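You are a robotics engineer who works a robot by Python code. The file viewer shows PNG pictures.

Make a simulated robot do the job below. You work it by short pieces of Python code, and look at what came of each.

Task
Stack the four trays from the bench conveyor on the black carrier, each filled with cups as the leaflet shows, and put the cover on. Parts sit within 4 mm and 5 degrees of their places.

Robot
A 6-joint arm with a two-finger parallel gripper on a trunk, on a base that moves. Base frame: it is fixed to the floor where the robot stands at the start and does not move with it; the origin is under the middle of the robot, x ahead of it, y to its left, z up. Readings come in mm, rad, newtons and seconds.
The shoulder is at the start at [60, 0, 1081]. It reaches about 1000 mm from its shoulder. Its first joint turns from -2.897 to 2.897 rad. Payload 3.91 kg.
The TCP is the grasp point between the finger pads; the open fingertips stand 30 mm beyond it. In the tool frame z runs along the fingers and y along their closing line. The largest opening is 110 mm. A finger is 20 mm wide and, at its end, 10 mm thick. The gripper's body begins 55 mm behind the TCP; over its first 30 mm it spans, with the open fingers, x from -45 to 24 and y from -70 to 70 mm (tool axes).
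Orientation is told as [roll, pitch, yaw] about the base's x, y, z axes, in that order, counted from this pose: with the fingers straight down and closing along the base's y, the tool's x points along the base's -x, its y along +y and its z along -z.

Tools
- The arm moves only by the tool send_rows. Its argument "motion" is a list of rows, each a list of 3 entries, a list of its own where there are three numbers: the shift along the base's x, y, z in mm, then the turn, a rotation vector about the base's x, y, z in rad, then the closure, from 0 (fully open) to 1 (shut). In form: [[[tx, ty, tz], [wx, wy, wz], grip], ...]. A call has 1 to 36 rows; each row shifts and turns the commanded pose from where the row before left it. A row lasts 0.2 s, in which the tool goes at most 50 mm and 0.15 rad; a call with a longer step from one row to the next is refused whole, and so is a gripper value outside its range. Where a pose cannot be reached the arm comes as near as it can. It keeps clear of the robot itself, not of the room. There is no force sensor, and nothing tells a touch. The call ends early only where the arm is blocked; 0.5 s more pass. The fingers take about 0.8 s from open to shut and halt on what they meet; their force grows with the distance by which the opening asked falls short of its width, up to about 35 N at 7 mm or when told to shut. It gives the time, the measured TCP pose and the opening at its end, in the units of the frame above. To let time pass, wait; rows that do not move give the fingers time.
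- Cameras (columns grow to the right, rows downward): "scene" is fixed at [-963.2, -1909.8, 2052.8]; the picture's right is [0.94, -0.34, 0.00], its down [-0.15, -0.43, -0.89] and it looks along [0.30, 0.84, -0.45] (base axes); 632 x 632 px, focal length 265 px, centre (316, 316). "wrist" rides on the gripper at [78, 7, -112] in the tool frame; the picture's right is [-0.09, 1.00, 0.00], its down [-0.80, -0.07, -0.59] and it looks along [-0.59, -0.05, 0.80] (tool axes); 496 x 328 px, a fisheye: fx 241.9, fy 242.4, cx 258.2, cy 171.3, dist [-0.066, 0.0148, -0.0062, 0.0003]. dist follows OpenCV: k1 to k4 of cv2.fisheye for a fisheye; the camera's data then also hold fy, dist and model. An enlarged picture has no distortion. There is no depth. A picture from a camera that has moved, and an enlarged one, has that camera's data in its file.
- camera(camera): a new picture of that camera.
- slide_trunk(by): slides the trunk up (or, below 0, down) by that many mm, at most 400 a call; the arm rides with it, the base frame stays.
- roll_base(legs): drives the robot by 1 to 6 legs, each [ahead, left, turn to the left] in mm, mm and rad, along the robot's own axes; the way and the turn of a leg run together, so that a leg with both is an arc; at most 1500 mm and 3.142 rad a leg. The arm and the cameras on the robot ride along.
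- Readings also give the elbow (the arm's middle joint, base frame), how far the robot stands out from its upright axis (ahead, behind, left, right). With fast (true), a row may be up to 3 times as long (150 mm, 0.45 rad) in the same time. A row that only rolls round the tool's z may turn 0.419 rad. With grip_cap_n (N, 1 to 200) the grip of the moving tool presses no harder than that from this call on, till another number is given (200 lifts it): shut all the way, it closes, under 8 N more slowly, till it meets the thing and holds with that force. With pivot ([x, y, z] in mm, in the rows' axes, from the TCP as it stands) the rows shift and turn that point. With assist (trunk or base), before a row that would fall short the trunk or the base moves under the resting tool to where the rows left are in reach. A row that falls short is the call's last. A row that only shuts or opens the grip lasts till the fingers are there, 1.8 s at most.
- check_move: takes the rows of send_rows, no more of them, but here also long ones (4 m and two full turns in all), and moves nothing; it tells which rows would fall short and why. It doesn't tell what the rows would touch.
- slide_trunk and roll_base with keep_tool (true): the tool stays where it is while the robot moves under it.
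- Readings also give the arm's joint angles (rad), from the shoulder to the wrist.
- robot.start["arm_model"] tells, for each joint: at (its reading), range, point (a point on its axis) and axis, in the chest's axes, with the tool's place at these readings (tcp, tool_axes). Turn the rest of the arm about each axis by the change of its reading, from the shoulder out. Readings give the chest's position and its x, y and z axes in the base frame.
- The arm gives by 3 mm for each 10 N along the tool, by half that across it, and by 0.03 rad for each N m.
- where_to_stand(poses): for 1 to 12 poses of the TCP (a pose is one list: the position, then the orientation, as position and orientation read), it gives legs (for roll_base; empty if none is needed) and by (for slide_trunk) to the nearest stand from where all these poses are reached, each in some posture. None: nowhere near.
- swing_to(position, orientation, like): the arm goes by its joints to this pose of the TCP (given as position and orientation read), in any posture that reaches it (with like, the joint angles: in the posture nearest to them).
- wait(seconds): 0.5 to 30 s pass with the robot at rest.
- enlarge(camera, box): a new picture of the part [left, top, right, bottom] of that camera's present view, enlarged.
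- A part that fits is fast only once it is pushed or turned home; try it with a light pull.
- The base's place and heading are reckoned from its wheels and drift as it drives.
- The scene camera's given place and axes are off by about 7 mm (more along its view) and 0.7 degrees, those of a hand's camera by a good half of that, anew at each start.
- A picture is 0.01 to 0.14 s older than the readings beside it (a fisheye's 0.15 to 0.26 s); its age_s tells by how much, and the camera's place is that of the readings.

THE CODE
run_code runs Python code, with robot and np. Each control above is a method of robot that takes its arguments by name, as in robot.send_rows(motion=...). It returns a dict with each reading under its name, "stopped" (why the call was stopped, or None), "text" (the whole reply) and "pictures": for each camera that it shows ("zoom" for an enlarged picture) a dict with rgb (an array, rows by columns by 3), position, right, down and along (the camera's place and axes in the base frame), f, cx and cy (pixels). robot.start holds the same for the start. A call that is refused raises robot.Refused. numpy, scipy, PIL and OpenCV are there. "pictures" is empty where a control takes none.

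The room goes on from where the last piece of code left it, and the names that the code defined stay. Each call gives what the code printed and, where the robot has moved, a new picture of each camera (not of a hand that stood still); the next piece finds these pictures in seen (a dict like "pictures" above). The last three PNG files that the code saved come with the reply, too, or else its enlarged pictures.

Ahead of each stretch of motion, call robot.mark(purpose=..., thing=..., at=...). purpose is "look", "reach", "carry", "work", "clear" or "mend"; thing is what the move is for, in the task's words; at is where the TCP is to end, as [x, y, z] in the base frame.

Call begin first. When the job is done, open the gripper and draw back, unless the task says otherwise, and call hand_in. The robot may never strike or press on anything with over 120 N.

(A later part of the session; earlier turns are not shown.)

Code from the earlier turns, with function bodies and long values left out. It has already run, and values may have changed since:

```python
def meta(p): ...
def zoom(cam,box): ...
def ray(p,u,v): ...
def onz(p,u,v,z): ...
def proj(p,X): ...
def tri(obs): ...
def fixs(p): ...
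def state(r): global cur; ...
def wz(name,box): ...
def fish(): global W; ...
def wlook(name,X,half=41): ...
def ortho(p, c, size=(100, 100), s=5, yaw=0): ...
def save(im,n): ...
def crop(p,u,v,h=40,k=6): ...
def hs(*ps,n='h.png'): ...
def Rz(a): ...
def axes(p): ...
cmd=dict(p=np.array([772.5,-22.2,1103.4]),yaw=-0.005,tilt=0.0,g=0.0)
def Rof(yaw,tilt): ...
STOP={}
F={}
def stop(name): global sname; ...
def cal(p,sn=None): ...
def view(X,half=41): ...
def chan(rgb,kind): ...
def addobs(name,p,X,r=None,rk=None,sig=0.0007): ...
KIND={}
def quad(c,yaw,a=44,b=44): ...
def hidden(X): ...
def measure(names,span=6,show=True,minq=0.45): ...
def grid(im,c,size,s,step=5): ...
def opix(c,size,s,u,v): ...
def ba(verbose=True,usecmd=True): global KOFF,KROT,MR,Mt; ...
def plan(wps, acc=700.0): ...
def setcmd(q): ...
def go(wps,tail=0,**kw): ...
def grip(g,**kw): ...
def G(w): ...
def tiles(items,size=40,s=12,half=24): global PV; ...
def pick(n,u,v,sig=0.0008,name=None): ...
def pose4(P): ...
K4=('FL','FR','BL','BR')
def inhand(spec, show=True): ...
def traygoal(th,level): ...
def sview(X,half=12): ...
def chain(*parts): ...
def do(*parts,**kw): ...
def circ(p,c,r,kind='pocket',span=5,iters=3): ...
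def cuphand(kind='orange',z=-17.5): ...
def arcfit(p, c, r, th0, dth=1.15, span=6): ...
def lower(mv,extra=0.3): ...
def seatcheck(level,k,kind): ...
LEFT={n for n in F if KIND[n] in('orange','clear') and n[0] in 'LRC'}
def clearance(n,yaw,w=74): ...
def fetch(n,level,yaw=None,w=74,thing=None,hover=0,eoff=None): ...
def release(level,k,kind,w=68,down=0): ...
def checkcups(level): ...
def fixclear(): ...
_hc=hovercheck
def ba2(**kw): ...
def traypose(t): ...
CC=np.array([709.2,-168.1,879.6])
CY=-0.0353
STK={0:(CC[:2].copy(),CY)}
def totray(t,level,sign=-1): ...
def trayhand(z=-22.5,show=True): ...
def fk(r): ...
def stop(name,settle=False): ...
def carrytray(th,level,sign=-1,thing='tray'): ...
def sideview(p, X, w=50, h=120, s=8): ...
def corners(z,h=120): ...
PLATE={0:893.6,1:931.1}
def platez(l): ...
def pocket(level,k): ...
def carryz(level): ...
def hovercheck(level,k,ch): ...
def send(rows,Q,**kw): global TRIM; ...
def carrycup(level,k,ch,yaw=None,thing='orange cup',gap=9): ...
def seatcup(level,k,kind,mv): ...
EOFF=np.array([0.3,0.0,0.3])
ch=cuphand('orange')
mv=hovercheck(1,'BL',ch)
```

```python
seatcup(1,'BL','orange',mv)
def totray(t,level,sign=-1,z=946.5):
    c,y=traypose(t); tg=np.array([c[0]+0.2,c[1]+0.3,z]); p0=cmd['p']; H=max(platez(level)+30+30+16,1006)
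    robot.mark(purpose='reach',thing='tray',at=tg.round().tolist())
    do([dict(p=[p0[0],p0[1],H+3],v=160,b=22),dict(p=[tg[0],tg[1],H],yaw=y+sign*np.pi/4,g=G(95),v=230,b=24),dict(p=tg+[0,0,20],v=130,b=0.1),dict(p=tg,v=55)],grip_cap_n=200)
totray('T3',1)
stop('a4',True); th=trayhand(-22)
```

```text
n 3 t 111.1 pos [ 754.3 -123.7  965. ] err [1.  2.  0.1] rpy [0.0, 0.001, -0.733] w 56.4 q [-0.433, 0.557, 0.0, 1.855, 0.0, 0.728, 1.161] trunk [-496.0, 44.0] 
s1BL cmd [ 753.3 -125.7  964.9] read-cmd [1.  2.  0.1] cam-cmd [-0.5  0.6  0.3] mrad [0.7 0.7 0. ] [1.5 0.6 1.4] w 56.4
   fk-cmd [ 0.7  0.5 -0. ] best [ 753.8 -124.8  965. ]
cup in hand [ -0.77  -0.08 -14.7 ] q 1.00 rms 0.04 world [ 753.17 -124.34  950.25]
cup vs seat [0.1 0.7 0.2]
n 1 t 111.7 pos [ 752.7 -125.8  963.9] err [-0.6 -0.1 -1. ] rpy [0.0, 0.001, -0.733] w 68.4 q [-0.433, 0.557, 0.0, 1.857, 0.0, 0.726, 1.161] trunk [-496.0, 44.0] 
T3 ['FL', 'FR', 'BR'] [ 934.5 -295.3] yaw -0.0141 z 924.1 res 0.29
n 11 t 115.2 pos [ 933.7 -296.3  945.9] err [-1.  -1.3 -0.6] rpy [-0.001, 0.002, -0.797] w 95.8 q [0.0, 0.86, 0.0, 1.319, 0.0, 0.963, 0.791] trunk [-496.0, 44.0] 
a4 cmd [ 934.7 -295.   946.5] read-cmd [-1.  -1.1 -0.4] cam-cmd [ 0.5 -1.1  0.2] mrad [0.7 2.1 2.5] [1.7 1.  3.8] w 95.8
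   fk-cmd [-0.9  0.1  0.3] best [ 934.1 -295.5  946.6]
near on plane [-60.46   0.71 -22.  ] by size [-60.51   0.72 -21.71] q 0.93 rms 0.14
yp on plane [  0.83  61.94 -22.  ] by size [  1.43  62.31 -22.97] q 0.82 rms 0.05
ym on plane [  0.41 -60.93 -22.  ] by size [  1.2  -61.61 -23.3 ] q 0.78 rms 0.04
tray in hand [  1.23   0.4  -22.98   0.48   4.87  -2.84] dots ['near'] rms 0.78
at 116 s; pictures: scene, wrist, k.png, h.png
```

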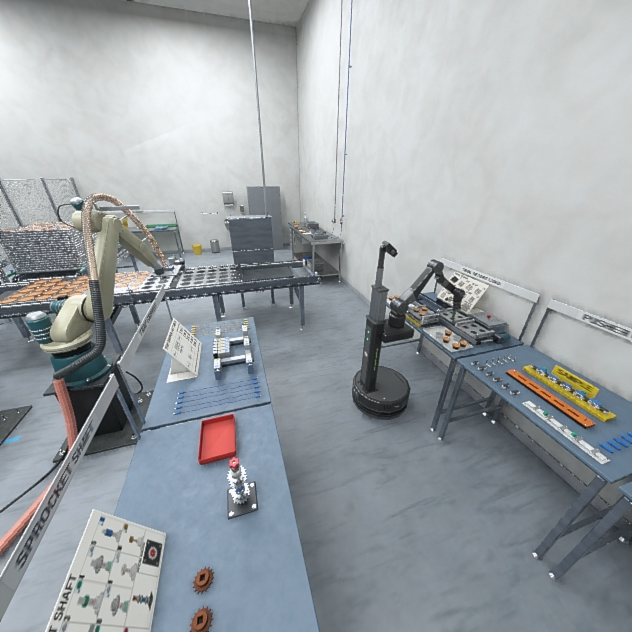

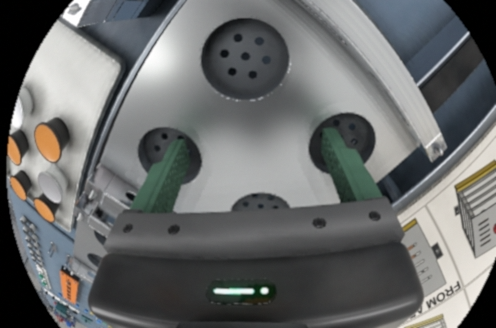

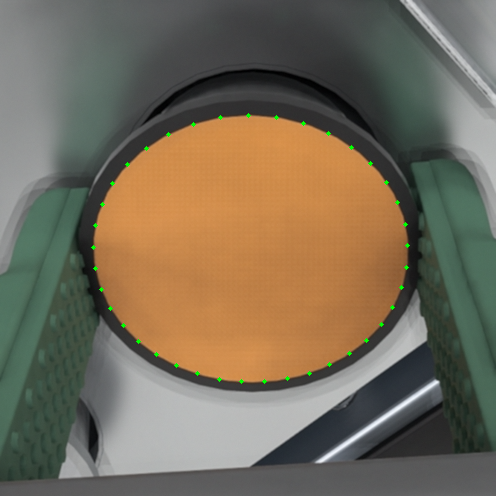

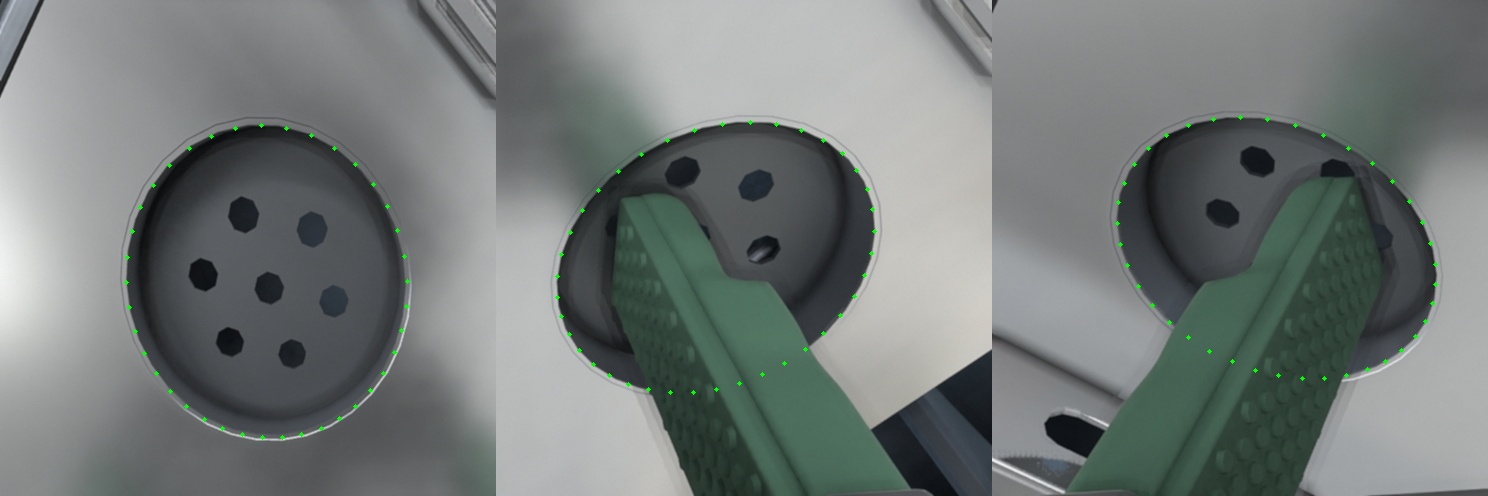

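```python
measure(['R3','CR2','R4','R5','R6','CR1'],show=True,minq=0.55,span=6); fixclear()
grip(1.0,grip_cap_n=200)
stop('a5'); th=trayhand(-23,show=False)
assert 71<cur['grip_width']<76 and abs(th[0])<2.5 and abs(th[1])<1
def carrytray(th,level,sign=-1,thing='tray',eoff=np.array([0.3,-0.2,0])):
    c,y=STK[level-1]; yaw=y+sign*np.pi/4-th[5]/1e3-0.002; gp=np.r_[c,platez(level)]-Rz(yaw).apply(th[:3])
    robot.mark(purpose='carry',thing=thing,at=gp.round().tolist())
    p0=cmd['p']; H=max(1010,gp[2]+7+28); g2=gp-eoff
    go([dict(p=[p0[0],p0[1],965],v=80,b=0.1),dict(p=[p0[0],p0[1],H+4],v=150,b=20),dict(p=[g2[0],g2[1],H],yaw=yaw,v=200,b=20),dict(p=g2+[0,0,13],v=60)])
    return gp,yaw
def trayreport(th,level,sign=-1):
    s=STOP[sname]; c=s['p']+s['R'].apply(th[:3]); print('tray centre now',c,'goal',STK[level-1][0],platez(level),'yaw err %.4f'%(s['R'].as_rotvec()[2]+th[5]/1e3-sign*np.pi/4-STK[level-1][1])); return c
gp,gy=carrytray(th,2,thing='third tray')
stop('a6',True); th=trayhand(-23,show=False); trayreport(th,2)
corners(77)
```

```text
R3 [ 740.5 -462.   883.2] d [0.6 0.1 0. ] r 26.41 q 1.00 rms 0.05 
CR2 [ 750.6 -548.4  883.2] d [ 1.1 -0.4  0. ] r 26.25 q 0.64 rms 0.00 
R5 [ 653.2 -637.6  883.2] d [0.3 0.4 0. ] r 26.92 q 0.49 rms 0.16 REJ
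R6 [ 733.6 -631.3  883.2] d [ 0.4 -0.4  0. ] r 26.42 q 1.00 rms 0.08 
n 1 t 117.0 pos [ 935.4 -295.2  947.6] err [ 0.7 -0.2  1.1] rpy [-0.001, 0.004, -0.797] w 73.3 q [0.0, 0.86, 0.0, 1.318, 0.0, 0.967, 0.791] trunk [-496.0, 44.0] 
a5 cmd [ 934.7 -295.   946.5] read-cmd [ 0.7 -0.2  1.1] cam-cmd [ 0.5 -0.8  0.7] mrad [2.2 3.5 2.5] [2. 2. 4.] w 73.3
   fk-cmd [-1.3  0.1  0.6] best [ 934.4 -295.2  947.2]
near on plane [-60.29   0.14 -23.  ] by size [-60.43   0.2  -22.14] q 0.91 rms 0.14
yp on plane [  1.21  61.74 -23.  ] by size [  1.23  61.75 -23.03] q 0.62 rms 0.04
ym on plane [  0.97 -61.58 -23.  ] by size [  1.3  -61.85 -23.53] q 0.62 rms 0.07
tray in hand [  1.31   0.01 -23.3    1.33   2.82  -0.74] dots ['near', 'yp', 'ym'] rms 0.68
n 12 t 120.0 pos [ 707.2 -165.7 1002.5] err [ 0.4  0.2 -2.4] rpy [0.003, 0.002, -0.822] w 73.3 q [-0.379, 0.377, 0.0, 1.979, 0.003, 0.78, 1.196] trunk [-496.0, 44.0] 
a6 cmd [ 706.8 -165.9 1004.9] read-cmd [ 0.4  0.2 -2.4] cam-cmd [-0.2  0.5 -0.8] mrad [ 2.  -2.2 -0. ] [ 4.9 -5.2 -2.5] w 73.3
   fk-cmd [ 0.1  0.1 -1.6] best [ 706.9 -165.7 1003.3]
near on plane [-60.28   0.12 -23.  ] by size [-60.42   0.17 -22.16] q 0.84 rms 0.13
yp on plane [  1.22  61.74 -23.  ] by size [  1.25  61.76 -23.06] q 0.61 rms 0.04
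ym on plane [  0.94 -61.62 -23.  ] by size [  1.36 -61.98 -23.69] q 0.58 rms 0.04
tray in hand [  1.29  -0.02 -23.29   1.28   2.27  -1.16] dots ['near', 'yp', 'ym'] rms 0.73
tray centre now [ 707.8 -166.6  980. ] goal [ 708.  -167.1] 968.6 yaw err -0.0037
[ 0.7 -0.7  0. ]
at 121 s; pictures: scene, wrist, m.png, s.png
```

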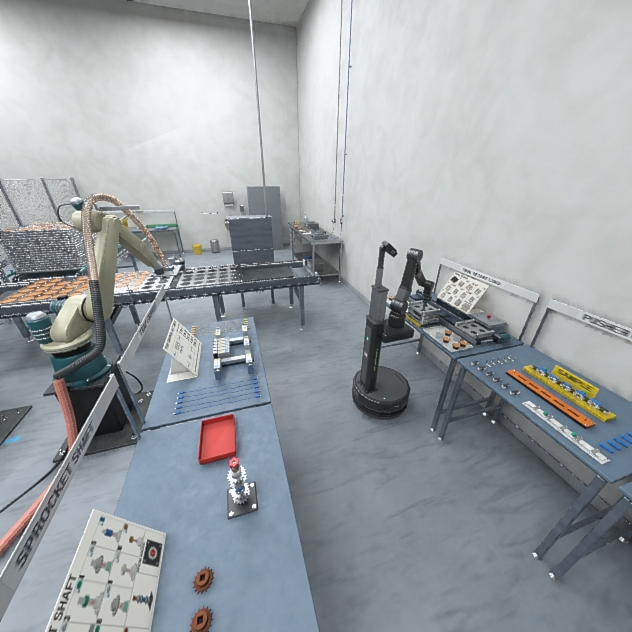

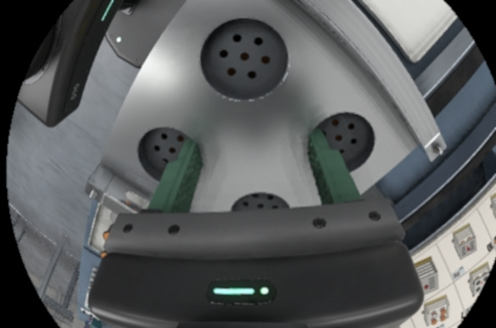

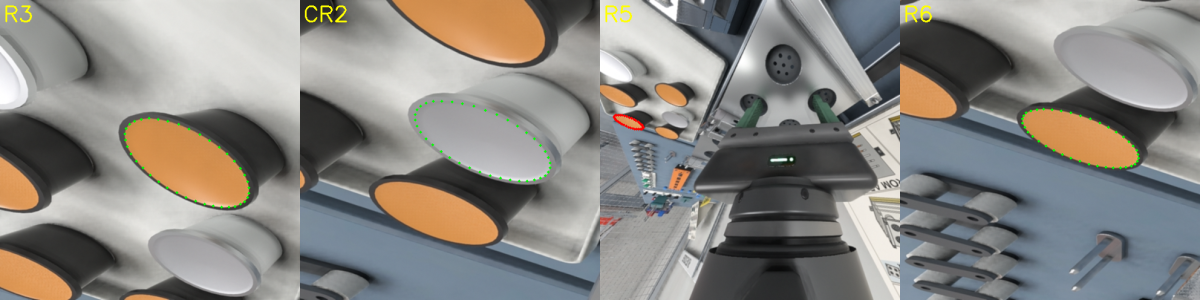

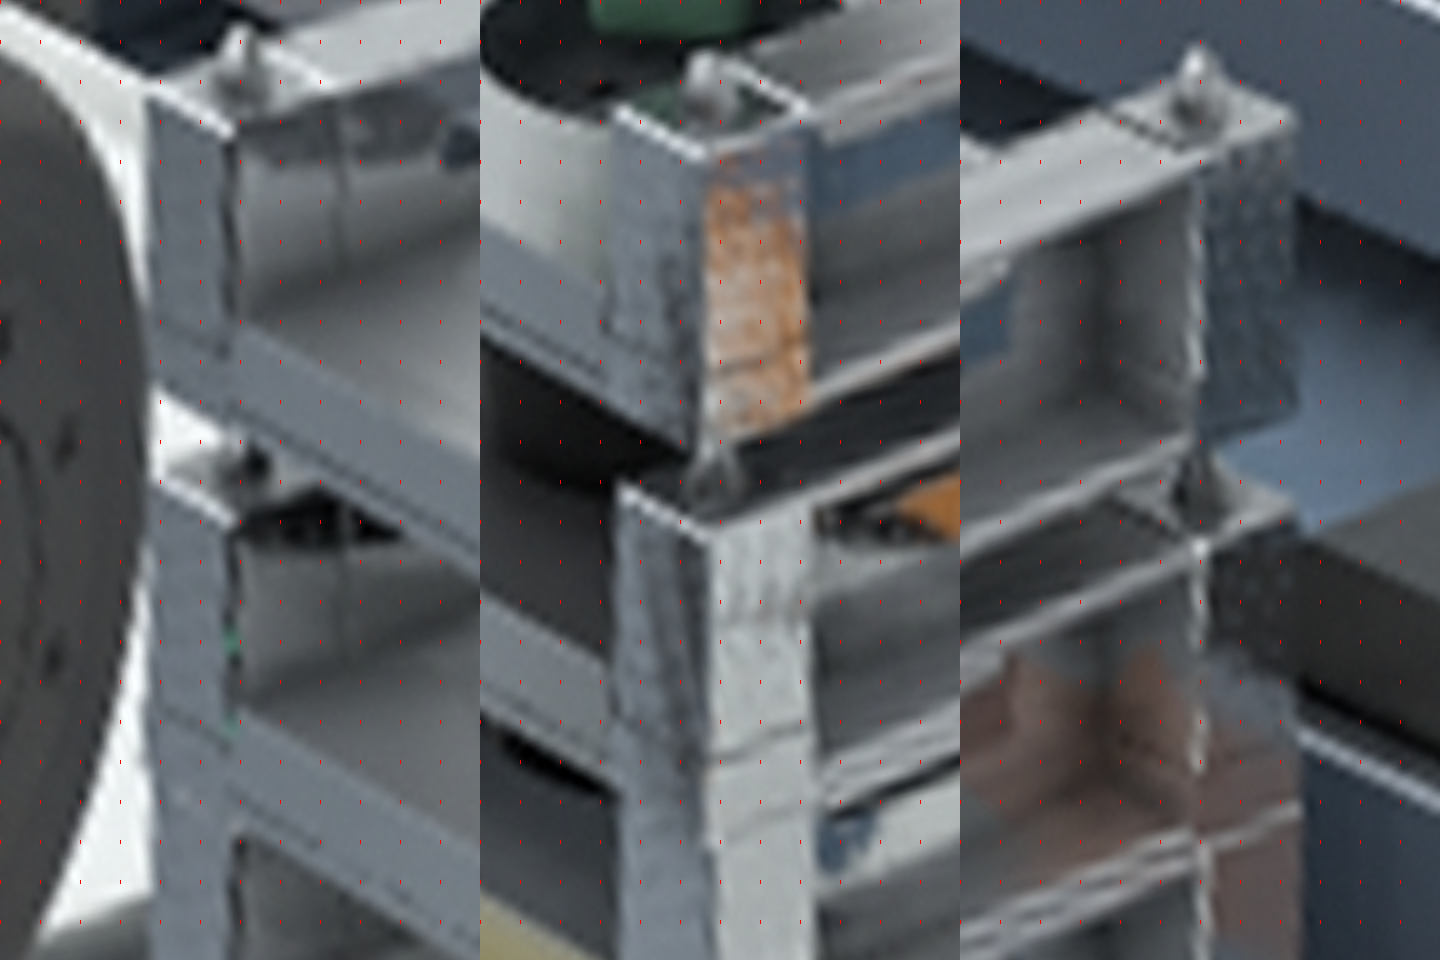

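```python
p0=cmd['p']+[0.3,-0.4,0]
go([dict(p=[p0[0],p0[1],1001],yaw=cmd['yaw']+0.002,v=25,b=2),dict(p=[p0[0],p0[1],991.5],v=25)])
stop('a7',True); th2=trayhand(-23,show=False); c2=trayreport(th2,2)
corners(72)
```

```text
n 3 t 121.4 pos [ 705.9 -165.1  993.9] err [-1.2  1.2  2.4] rpy [-0.003, 0.002, -0.823] w 73.4 q [-0.382, 0.405, 0.0, 1.988, 0.0, 0.75, 1.199] trunk [-496.0, 44.0] 
a7 cmd [ 707.1 -166.3  991.5] read-cmd [-1.4  1.2  2.3] cam-cmd [-0.9  0.7  1.7] mrad [ 0.7  0.7 -1. ] [ 1.4  0.4 -1.1] w 73.4
   fk-cmd [-0.9  0.8  1. ] best [ 706.1 -165.4  993. ]
near on plane [-60.27   0.11 -23.  ] by size [-60.45   0.18 -21.96] q 0.86 rms 0.13
yp on plane [  1.17  61.8  -23.  ] by size [  1.37  61.92 -23.32] q 0.62 rms 0.04
ym on plane [  0.97 -61.71 -23.  ] by size [  1.41 -62.07 -23.71] q 0.58 rms 0.04
tray in hand [  1.28  -0.   -23.24   0.65   3.11  -0.96] dots ['near', 'yp', 'ym'] rms 0.69
tray centre now [ 706.9 -166.3  969.7] goal [ 708.  -167.1] 968.6 yaw err -0.0013
[ 0.7 -0.7  0. ]
at 122 s; pictures: scene, wrist, s.png
```

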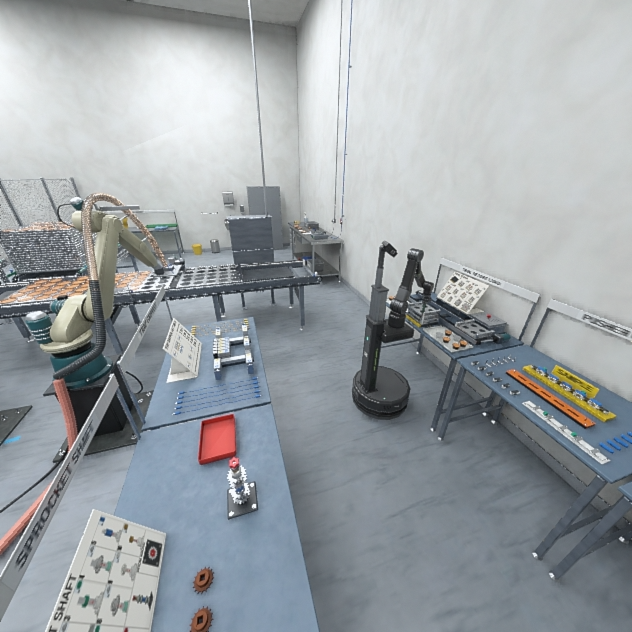

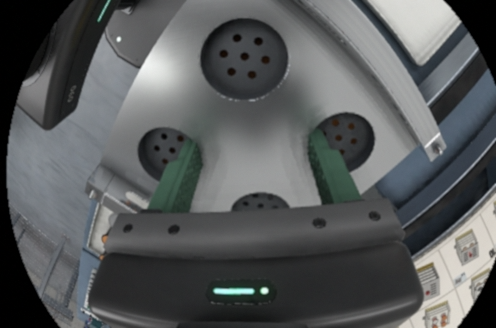

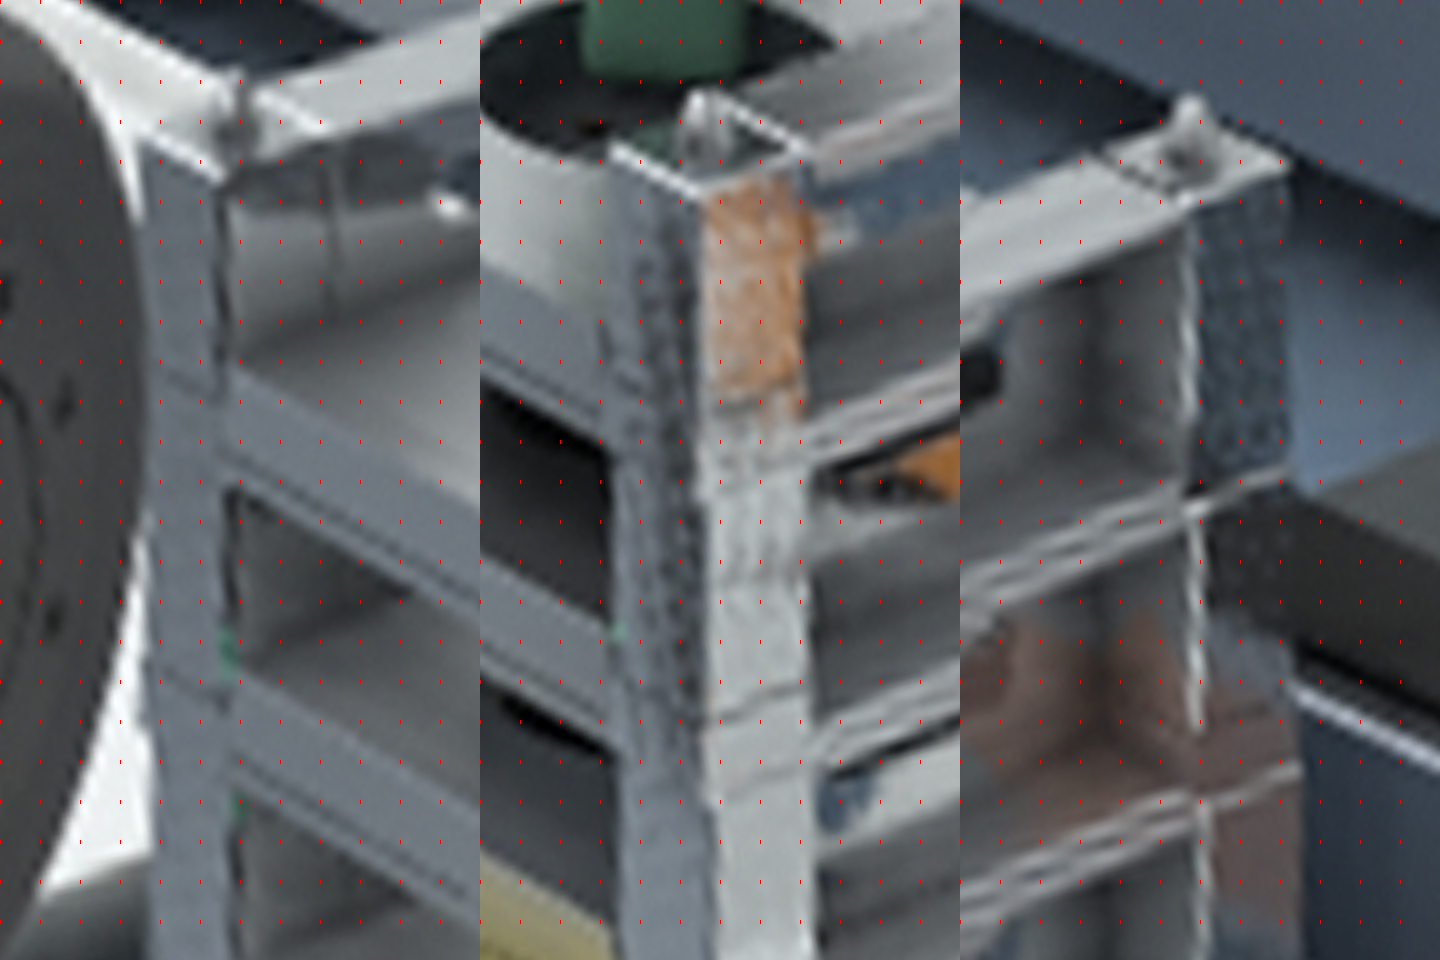

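```python
PLATE[2]=969.2; STK[2]=(np.array([707.1,-166.4]),CY-0.001)
F['CR1'][:2]=[650.4,-458.2]; F['R3'][:2]=[740.5,-462]; F['CR2'][:2]=[750.6,-548.4]; F['R6'][:2]=[733.6,-631.3]; F['R4'][:2]=[647.1,-540.5]; F['R5'][:2]=[652.6,-638]
def fetch(n,level,yaw=None,w=74):
    yaw=cmd['yaw'] if yaw is None else yaw
    thing='clear cup' if KIND[n]=='clear' else 'orange cup'
    print('clearance %.1f'%clearance(n,yaw,w)); assert clearance(n,yaw,w)>8
    tg=F[n]+[0,0,17.5]-EOFF; p0=cmd['p']; H=platez(level)+30+30+14
    robot.mark(purpose='reach',thing=thing,at=tg.round().tolist())
    d=tg[:2]-p0[:2]; out=(CC[1]+np.sign(d[1])*(106+95)-p0[1])/d[1]   # share of the way at which the hand is past the stack
    wp=[dict(p=[p0[0],p0[1],H+6],v=160,b=22)]
    if out<0.75: wp+=[dict(p=[*(p0[:2]+out*d),H+2],yaw=cmd['yaw']+(yaw-cmd['yaw'])*out,g=cmd['g']+(G(w)-cmd['g'])*out,v=230,b=30),dict(p=[tg[0],tg[1],965],yaw=yaw,g=G(w),v=220,b=26)]
    else: wp+=[dict(p=[tg[0],tg[1],H],yaw=yaw,g=G(w),v=220,b=34)]
    do(wp+[dict(p=tg+[0,0,22],v=170,b=0.1),dict(p=tg,v=80)],1.0,grip_cap_n=12); LEFT.discard(n)
robot.mark(purpose='clear',thing='third tray',at=[707,-166,1050])
grip(G(92))
EOFF=np.array([-0.3,-0.5,0.0])
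fetch('CR1',2)
stop('b1'); ch=cuphand('clear')
```

```text
n 1 t 122.5 pos [ 705.7 -165.1  990.2] err [-1.4  1.2 -1.3] rpy [0.0, 0.001, -0.821] w 92.1 q [-0.386, 0.41, 0.0, 1.991, 0.0, 0.74, 1.203] trunk [-496.0, 44.0] 
clearance 20.4
n 15 t 127.8 pos [ 648.3 -458.5  903.2] err [-2.4 -0.8  2.5] rpy [0.004, 0.002, -0.819] w 57.0 q [0.511, 0.668, 0.0, 1.983, 0.007, 0.49, 0.298] trunk [-496.0, 44.0] 
b1 cmd [ 650.7 -457.7  900.7] read-cmd [-2.4 -0.8  2.5] cam-cmd [-4.  -0.2  1.7] mrad [ 4.2 -1.6  1. ] [ 4.7 -1.5 -1.8] w 57.0
   fk-cmd [-1.9  0.9  1.7] best [ 648.1 -457.5  902.6]
cup in hand [  2.19  -0.08 -20.05] q 0.65 rms 0.00 world [ 649.58 -459.08  882.55]
at 128 s; pictures: scene, wrist, k.png
```

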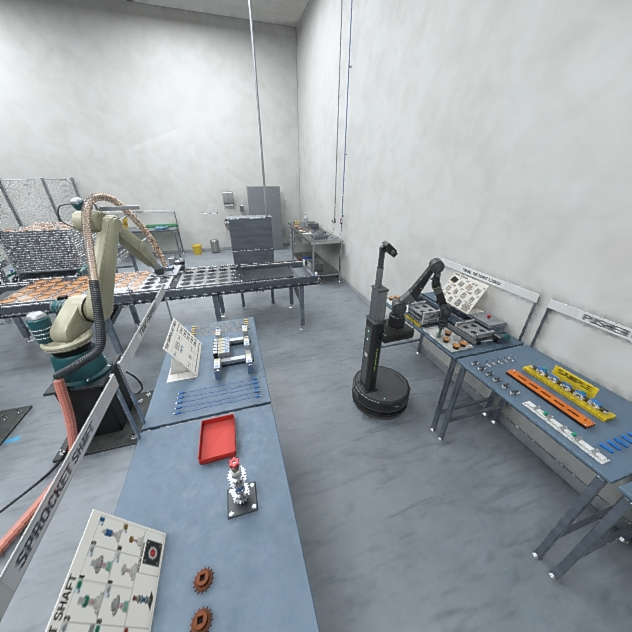

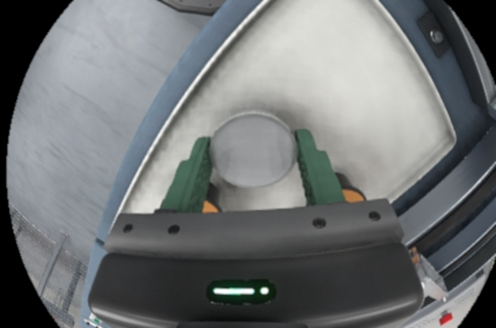

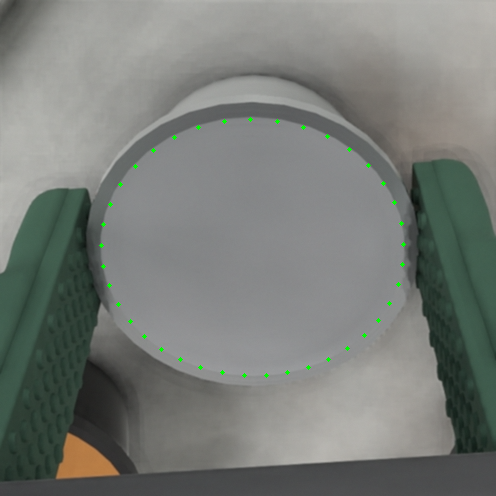

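```python
EOFF=np.array([-0.3,0.3,0.0])
seat=carrycup(2,'FR',ch,thing='clear cup')
stop('b2',True); ch=cuphand('clear'); mv=hovercheck(2,'FR',ch)
```

```text
n 12 t 131.4 pos [ 662.  -205.  1027.3] err [ 1.2  2.  -0.9] rpy [0.002, 0.002, -0.819] w 57.0 q [-0.307, 0.225, 0.0, 2.079, 0.003, 0.836, 1.121] trunk [-496.0, 44.0] 
b2 cmd [ 660.8 -207.  1028.2] read-cmd [ 1.1  1.9 -0.8] cam-cmd [-0.5  1.5 -0.7] mrad [ 2.8 -0.1  1. ] [ 4.2 -1.8  0.5] w 57.0
   fk-cmd [ 1.2  2.1 -1.1] best [ 661.6 -205.1 1027.3]
cup in hand [  2.19  -0.11 -20.05] q 0.69 rms 0.00 world [ 663.02 -206.74 1007.28]
target pocket [ 661.8 -208.6  969.2] vs map [-0.1 -0.2  0. ] q 1.00 offset [ -1.2  -1.9 -19.1] track [ 0.8  1.9 -0.9]
at 132 s; pictures: scene, wrist, k.png, p.png
```

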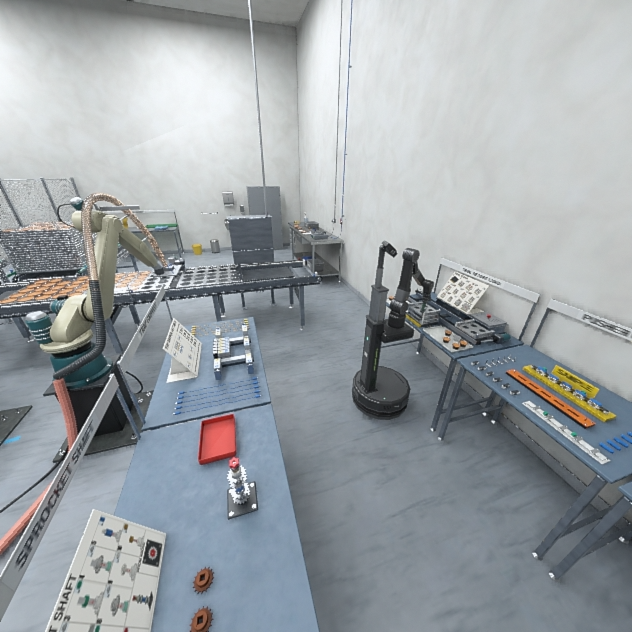

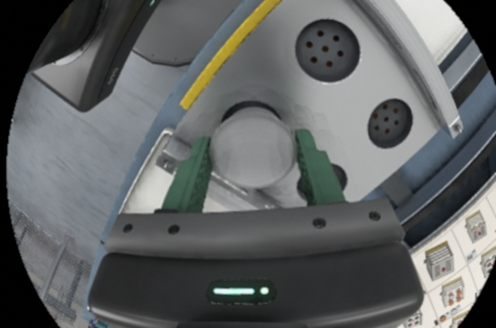

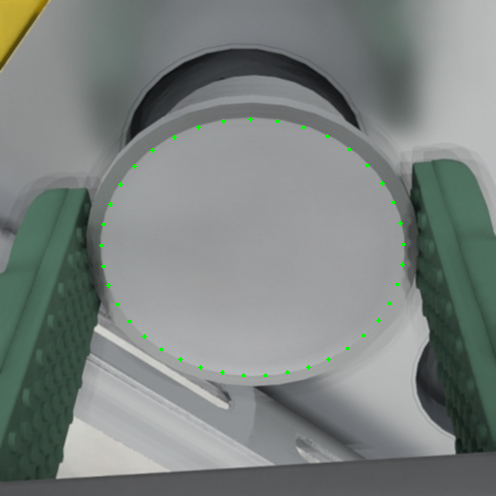

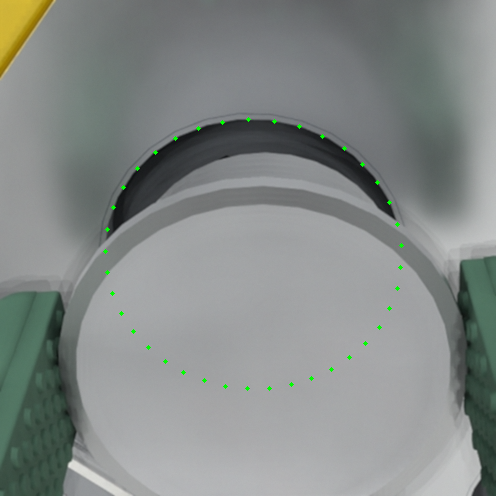

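```python
BIAS=np.array([0.6,-0.5,0])
seatcup(2,'FR','clear',mv+BIAS)
EOFF=np.array([-1.0,0.2,0.5])
fetch('R3',2)
stop('b3'); ch=cuphand('orange')
```

```text
n 3 t 132.7 pos [ 660.4 -208.7 1007.1] err [-0.1  0.3 -1.1] rpy [0.002, 0.002, -0.819] w 57.4 q [-0.297, 0.274, 0.0, 2.107, 0.003, 0.759, 1.11] trunk [-496.0, 44.0] 
s2FR cmd [ 660.5 -209.  1008.2] read-cmd [-0.1  0.3 -1.1] cam-cmd [-0.2  0.8 -0.3] mrad [ 2.8 -0.1  1. ] [ 4.7 -0.4 -1.3] w 57.4
   fk-cmd [ 0.8  0.9 -1. ] best [ 660.8 -208.3 1007.4]
cup in hand [  2.19  -0.11 -20.05] q 0.69 rms 0.00 world [ 662.2  -209.93  987.3 ]
cup vs seat [ 0.3 -1.5 -0.9]
n 1 t 133.6 pos [ 660.7 -207.8 1006.1] err [ 0.2  1.2 -2.1] rpy [0.002, 0.002, -0.819] w 68.3 q [-0.297, 0.276, 0.0, 2.108, 0.003, 0.757, 1.11] trunk [-496.0, 44.0] 
clearance 31.3
n 13 t 138.5 pos [ 744.6 -463.2  897.8] err [ 3.1 -1.  -2.4] rpy [0.002, 0.004, -0.819] w 57.3 q [0.412, 0.768, 0.0, 1.745, 0.003, 0.628, 0.4] trunk [-496.0, 44.0] 
b3 cmd [ 741.5 -462.2  900.2] read-cmd [ 3.1 -1.  -2.4] cam-cmd [ 2.  -0.2 -3.2] mrad [4.3 1.3 1. ] [5.3 0.6 0.2] w 57.3
   fk-cmd [ 3.1  0.3 -1.7] best [ 744.4 -462.4  898. ]
cup in hand [ -2.    -0.06 -15.71] q 1.00 rms 0.03 world [ 742.94 -460.87  882.26]
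at 138 s; pictures: scene, wrist, k.png
```

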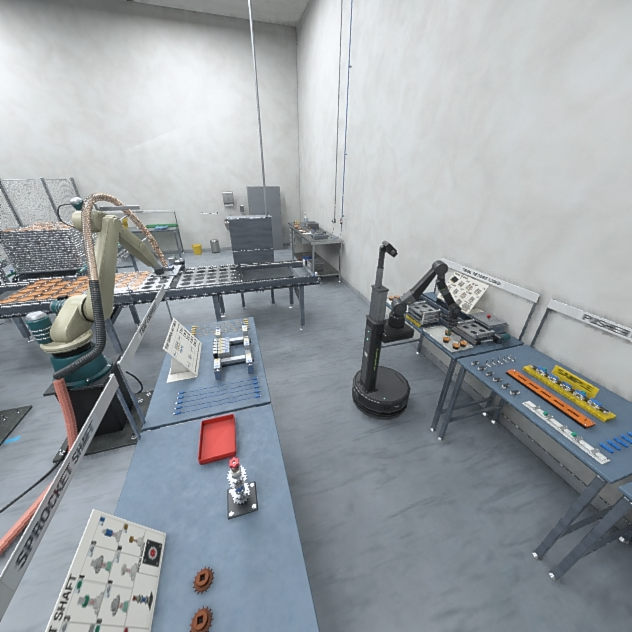

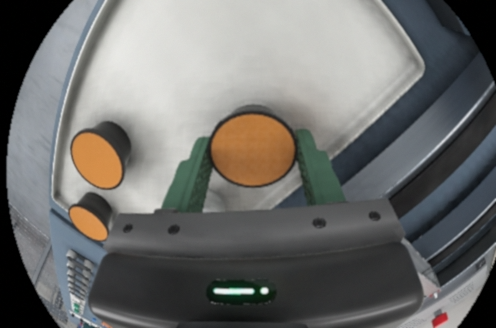

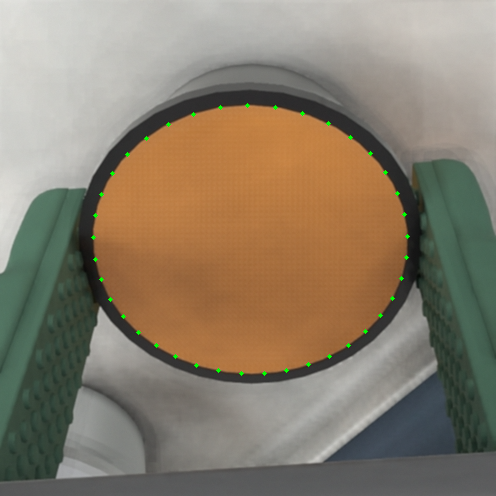

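```python
measure(['R4','R5'],show=False,minq=0.6)
EOFF=np.array([0.2,0.3,-0.3])
seat=carrycup(2,'BR',ch)
stop('b4',True); mv=hovercheck(2,'BR',ch); checkcups(2)
```

```text
R4 [ 647.3 -541.5  883.2] d [ 0.2 -1.   0. ] r 26.36 q 1.00 rms 0.07 
R5 [ 652.9 -638.6  883.2] d [ 0.3 -0.6  0. ] r 26.21 q 1.00 rms 0.10 
n 12 t 141.8 pos [ 752.3 -211.4 1024.9] err [2.  1.9 0.7] rpy [0.002, 0.002, -0.819] w 57.3 q [-0.22, 0.408, 0.0, 1.845, 0.002, 0.888, 1.033] trunk [-496.0, 44.0] 
b4 cmd [ 750.3 -213.3 1024.2] read-cmd [2.  1.9 0.7] cam-cmd [ 0.4  1.6 -1.3] mrad [ 2.8 -0.1  1. ] [3.3 0.3 0.8] w 57.3
   fk-cmd [ 1.7  2.5 -0.5] best [ 751.8 -211.1 1023.8]
target pocket [ 749.1 -211.8  969.2] vs map [ 0.  -0.3  0. ] q 1.00 offset [ -1.2  -2.2 -19.9] track [ 1.5  2.1 -0.4]
 placed 2 FR clear on plane [-0.9 -1.2  0. ] by size [-1.  -1.5 -0.6] q 0.73 rms 0.00
at 142 s; pictures: scene, wrist, p.png
```

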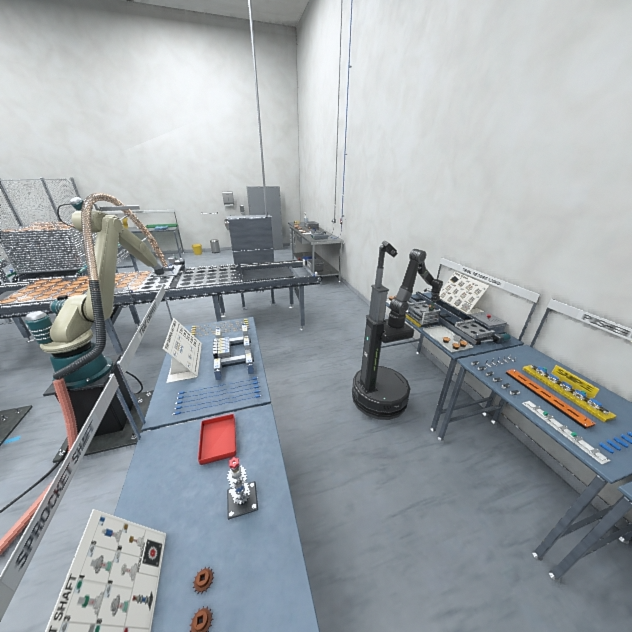

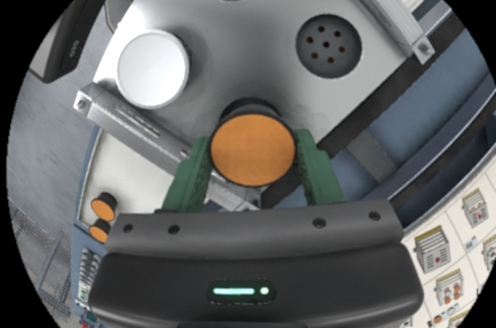

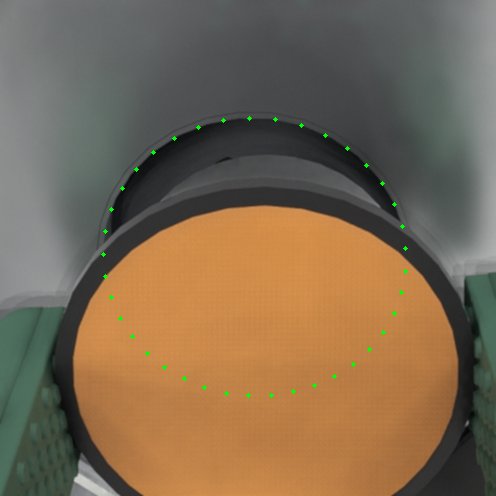

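```python
seatcup(2,'BR','orange',mv*[0.85,0.85,1]+BIAS*[1,0.5,1])
EOFF=np.array([0.3,0.3,0.0])
fetch('L4',2,yaw=np.radians(-38))
stop('b5'); ch=cuphand('orange')
```

```text
n 3 t 143.3 pos [ 748.4 -214.9 1002.9] err [-1.6  0.1 -0.7] rpy [0.002, 0.002, -0.819] w 57.3 q [-0.211, 0.443, 0.0, 1.873, 0.002, 0.824, 1.025] trunk [-496.0, 44.0] 
s2BR cmd [ 750.  -215.  1003.6] read-cmd [-1.6  0.1 -0.7] cam-cmd [-1.2 -0.5  0.4] mrad [ 2.8 -0.1  1. ] [ 4.  -1.   0.7] w 57.3
   fk-cmd [-0.4  0.3  0.4] best [ 749.1 -215.  1003.7]
cup in hand [ -1.98  -0.05 -15.62] q 1.00 rms 0.04 world [ 747.74 -213.49  988.13]
cup vs seat [-1.3 -1.9 -0.1]
n 1 t 144.1 pos [ 749.6 -214.4 1002. ] err [-0.4  0.6 -1.6] rpy [0.0, 0.003, -0.82] w 68.3 q [-0.211, 0.449, 0.0, 1.873, 0.002, 0.822, 1.025] trunk [-496.0, 44.0] 
clearance 19.6
n 19 t 150.4 pos [691.  324.2 901.3] err [-2.1  0.   0.6] rpy [-0.002, -0.004, -0.658] w 57.2 q [-1.154, 1.054, 0.0, 1.061, -0.002, 1.026, 1.812] trunk [-496.0, 44.0] 
b5 cmd [693.1 324.2 900.7] read-cmd [-2.1  0.   0.6] cam-cmd [-2.3 -0.3  0.9] mrad [-4.  -1.9  5.2] [ 0.1 -1.2  3.5] w 57.2
   fk-cmd [-0.7 -1.9  1.2] best [691.6 323.2 901.7]
cup in hand [ -0.06  -0.06 -18.44] q 1.00 rms 0.04 world [691.57 323.11 883.21]
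at 150 s; pictures: scene, wrist, k.png
```

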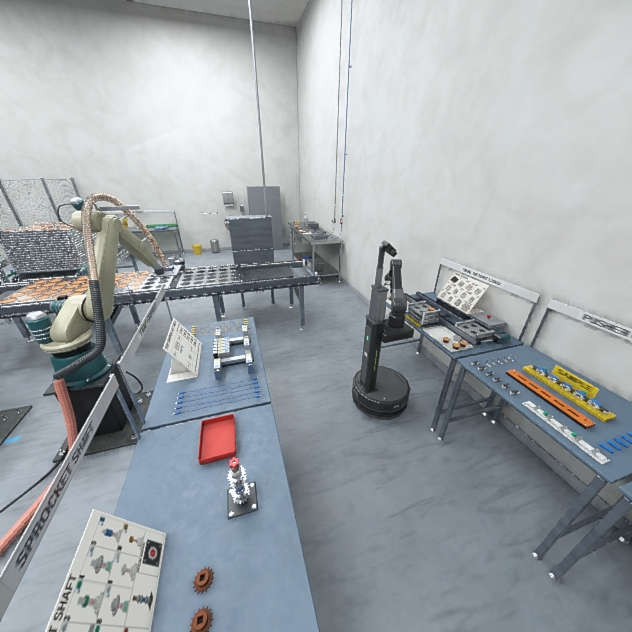

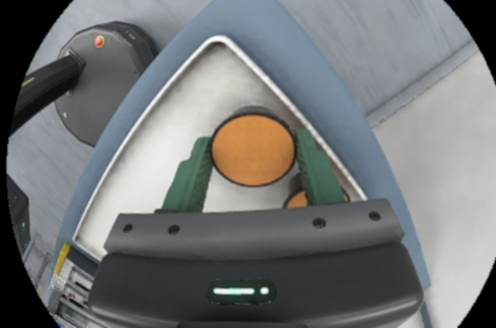

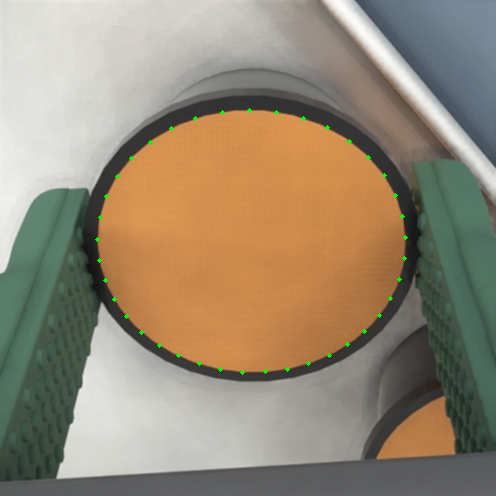

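```python
def hovercheck(level,k,ch):
    m=_hc(level,k,ch); s=STOP[sname]; e=s['p']-s['pk']; off=m-0.5*e
    return np.r_[(off+0.5*e)[:2],off[2]+0.5*e[2]]
EOFF=np.array([0.2,0.3,-0.3])
seat=carrycup(2,'FL',ch,yaw=np.radians(-44))
stop('b6',True); mv=hovercheck(2,'FL',ch); checkcups(2)
print(F['Pbolt'],pose4({k:F['P'+k] for k in K4}))
q=quad([*STK[2][0],PLATE[2]+23],CY,84.6,98.3)
tiles({'Pbolt':F['Pbolt'],'t3FL':q['FL'],'t3BL':q['BL']})
```

```text
n 16 t 154.0 pos [ 662.2 -122.1 1026.2] err [-2.8 -0.6 -0.7] rpy [-0.001, 0.001, -0.767] w 57.2 q [-0.567, 0.269, 0.0, 2.032, 0.0, 0.841, 1.33] trunk [-496.0, 44.0] 
b6 cmd [ 665.  -121.5 1026.9] read-cmd [-2.8 -0.5 -0.3] cam-cmd [-2.1 -0.4  0.1] mrad [-2.1 -0.7  0.9] [-0.5 -0.2  2.2] w 57.2
   fk-cmd [-1.7 -0.6 -1.3] best [ 662.9 -122.1 1026.2]
target pocket [ 664.7 -121.   969.2] vs map [-0.4  0.3  0. ] q 1.00 offset [  1.9   1.1 -19.6] track [-2.1 -0.5 -0.7]
 placed 2 FR clear on plane [-0.1 -1.8  0. ] by size [-0.3 -1.2  0.6] q 0.31 rms 0.00
[712.9 -48.5 853.7] (array([ 708.6, -168.4,  879. ]), np.float64(-0.0352), np.float64(169.59), np.float64(197.0))
['Pbolt', 't3FL', 't3BL']
at 155 s; pictures: scene, wrist, p.png, h.png
```

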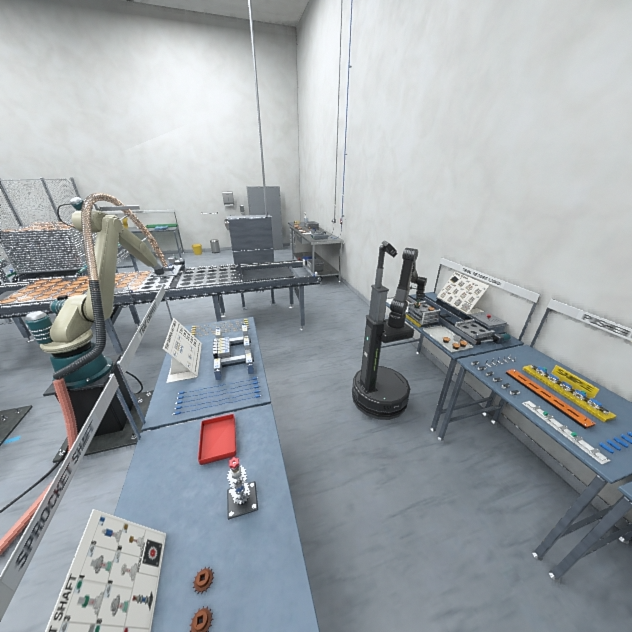

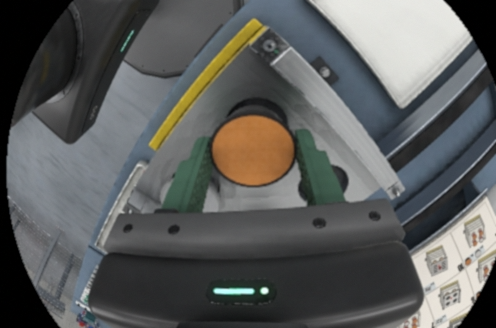

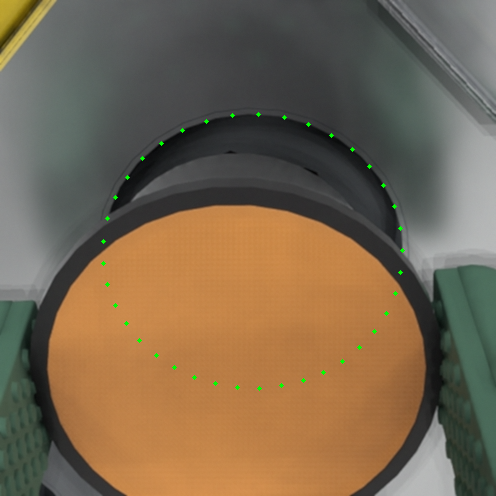

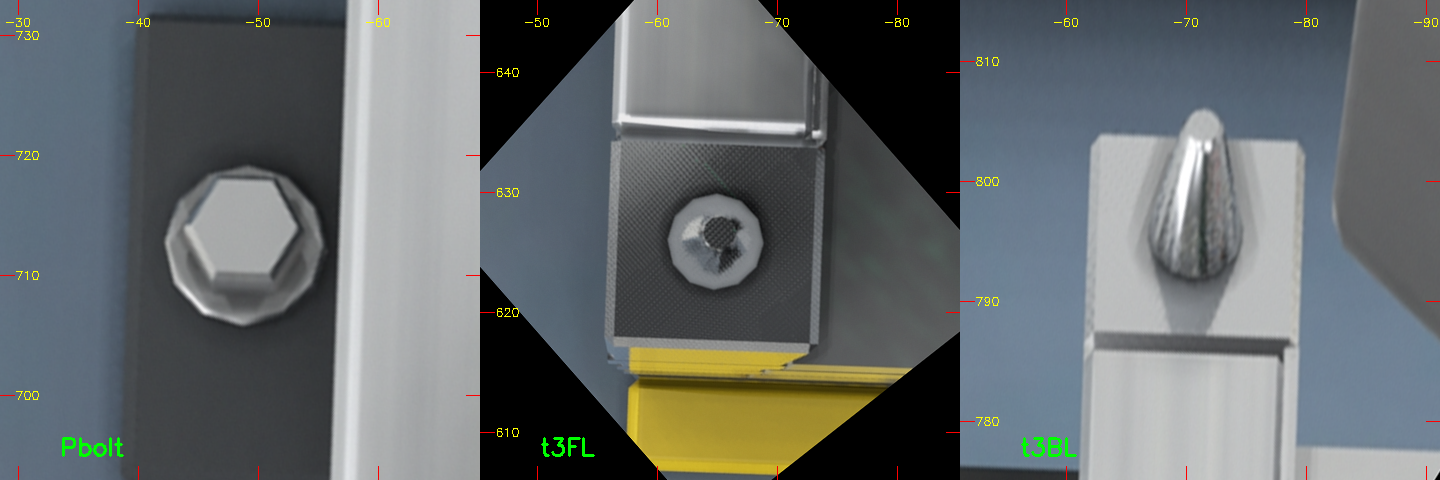

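```python
BIAS=np.array([0.3,-0.8,0])
seatcup(2,'FL','orange',mv+BIAS)
EOFF=np.array([0.0,-0.5,0.0])
fetch('L6',2)
stop('b7'); ch=cuphand('orange')
```

```text
n 3 t 155.4 pos [ 665.5 -121.9 1006. ] err [-0.6 -0.4 -0.5] rpy [-0.002, -0.002, -0.768] w 57.2 q [-0.564, 0.321, 0.0, 2.049, -0.002, 0.773, 1.328] trunk [-496.0, 44.0] 
s2FL cmd [ 666.1 -121.5 1006.5] read-cmd [-0.6 -0.4 -0.5] cam-cmd [-1.7 -1.1 -0.7] mrad [-2.8 -0.  -0.1] [-1.5  0.6  1.3] w 57.2
   fk-cmd [-0.3 -0.1 -0.4] best [ 665.4 -121.9 1006. ]
cup in hand [ -0.05  -0.06 -18.45] q 1.00 rms 0.04 world [ 665.35 -121.97  987.53]
cup vs seat [ 0.2 -0.7 -0.7]
n 1 t 156.2 pos [ 664.1 -122.5 1005.9] err [-2.  -1.  -0.6] rpy [-0.002, 0.0, -0.768] w 68.1 q [-0.562, 0.323, 0.0, 2.051, -0.002, 0.77, 1.326] trunk [-496.0, 44.0] 
clearance 99.0
n 17 t 161.7 pos [767.5 323.6 900.5] err [ 0.  -1.2 -0.2] rpy [0.005, 0.005, -0.766] w 56.9 q [-1.049, 1.134, 0.0, 0.881, 0.005, 1.119, 1.808] trunk [-496.0, 44.0] 
b7 cmd [767.5 324.8 900.7] read-cmd [ 0.  -1.2 -0.2] cam-cmd [ 0.7 -0.6  0.7] mrad [7.1 0.1 1.9] [6.  1.2 3.8] w 56.9
   fk-cmd [ 0.7 -1.9  1.3] best [768.  323.4 901.5]
cup in hand [ -1.22  -0.06 -17.71] q 1.00 rms 0.04 world [767.1  324.31 883.79]
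at 162 s; pictures: scene, wrist, k.png
```

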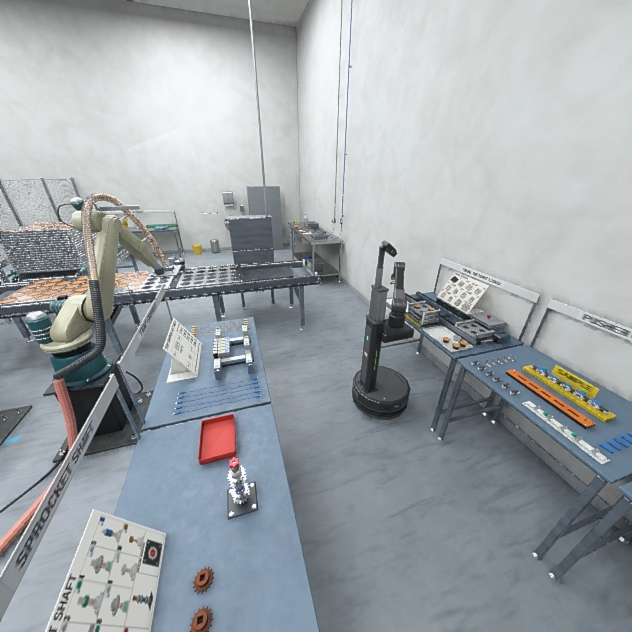

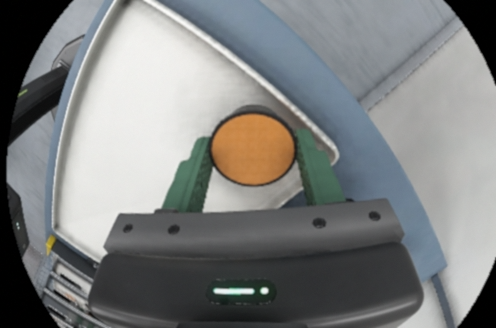

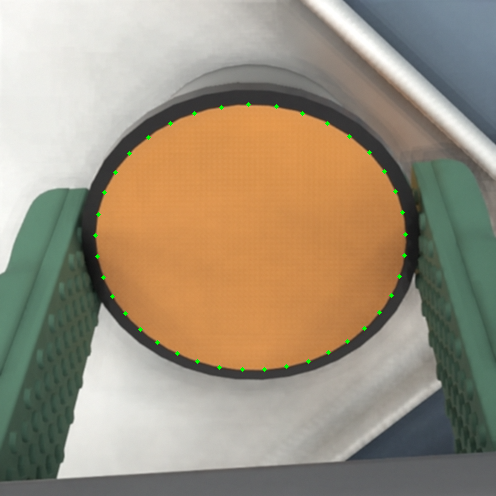

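```python
EOFF=np.array([-0.3,0.2,-0.3])
seat=carrycup(2,'BL',ch)
stop('b8',True); mv=hovercheck(2,'BL',ch); checkcups(2)
tiles({'Pbolt':F['Pbolt'],'t3BL':q['BL'],'t3FR':q['FR']})
```

```text
n 16 t 165.9 pos [ 750.6 -124.3 1026.6] err [-2.9  1.1  0.4] rpy [0.003, 0.005, -0.766] w 56.9 q [-0.436, 0.428, 0.0, 1.805, 0.007, 0.908, 1.194] trunk [-496.0, 44.0] 
b8 cmd [ 753.5 -125.4 1026.2] read-cmd [-2.9  1.1  0.4] cam-cmd [-1.8  1.5 -1.9] mrad [5.6 1.5 1.9] [ 5.6 -0.3  2.3] w 56.9
   fk-cmd [-1.9  1.6 -0.3] best [ 751.3 -123.9 1025.7]
target pocket [ 752.5 -123.5  969.2] vs map [0.3 0.9 0. ] q 1.00 offset [  2.1  -0.4 -19.8] track [-2.1  1.5 -0.5]
 placed 2 FR clear on plane [-0.1 -0.4  0. ] by size [-0.4 -1.5 -1.1] q 0.70 rms 0.00
 placed 2 BR orange on plane [-1.5 -1.2  0. ] by size [-1.2 -1.9 -0.7] q 0.38 rms 0.04
 placed 2 FL orange on plane [-0.2  0.   0. ] by size [-0.4 -0.2 -0.5] q 1.00 rms 0.04
['Pbolt', 't3BL', 't3FR']
at 166 s; pictures: scene, wrist, p.png, h.png
```

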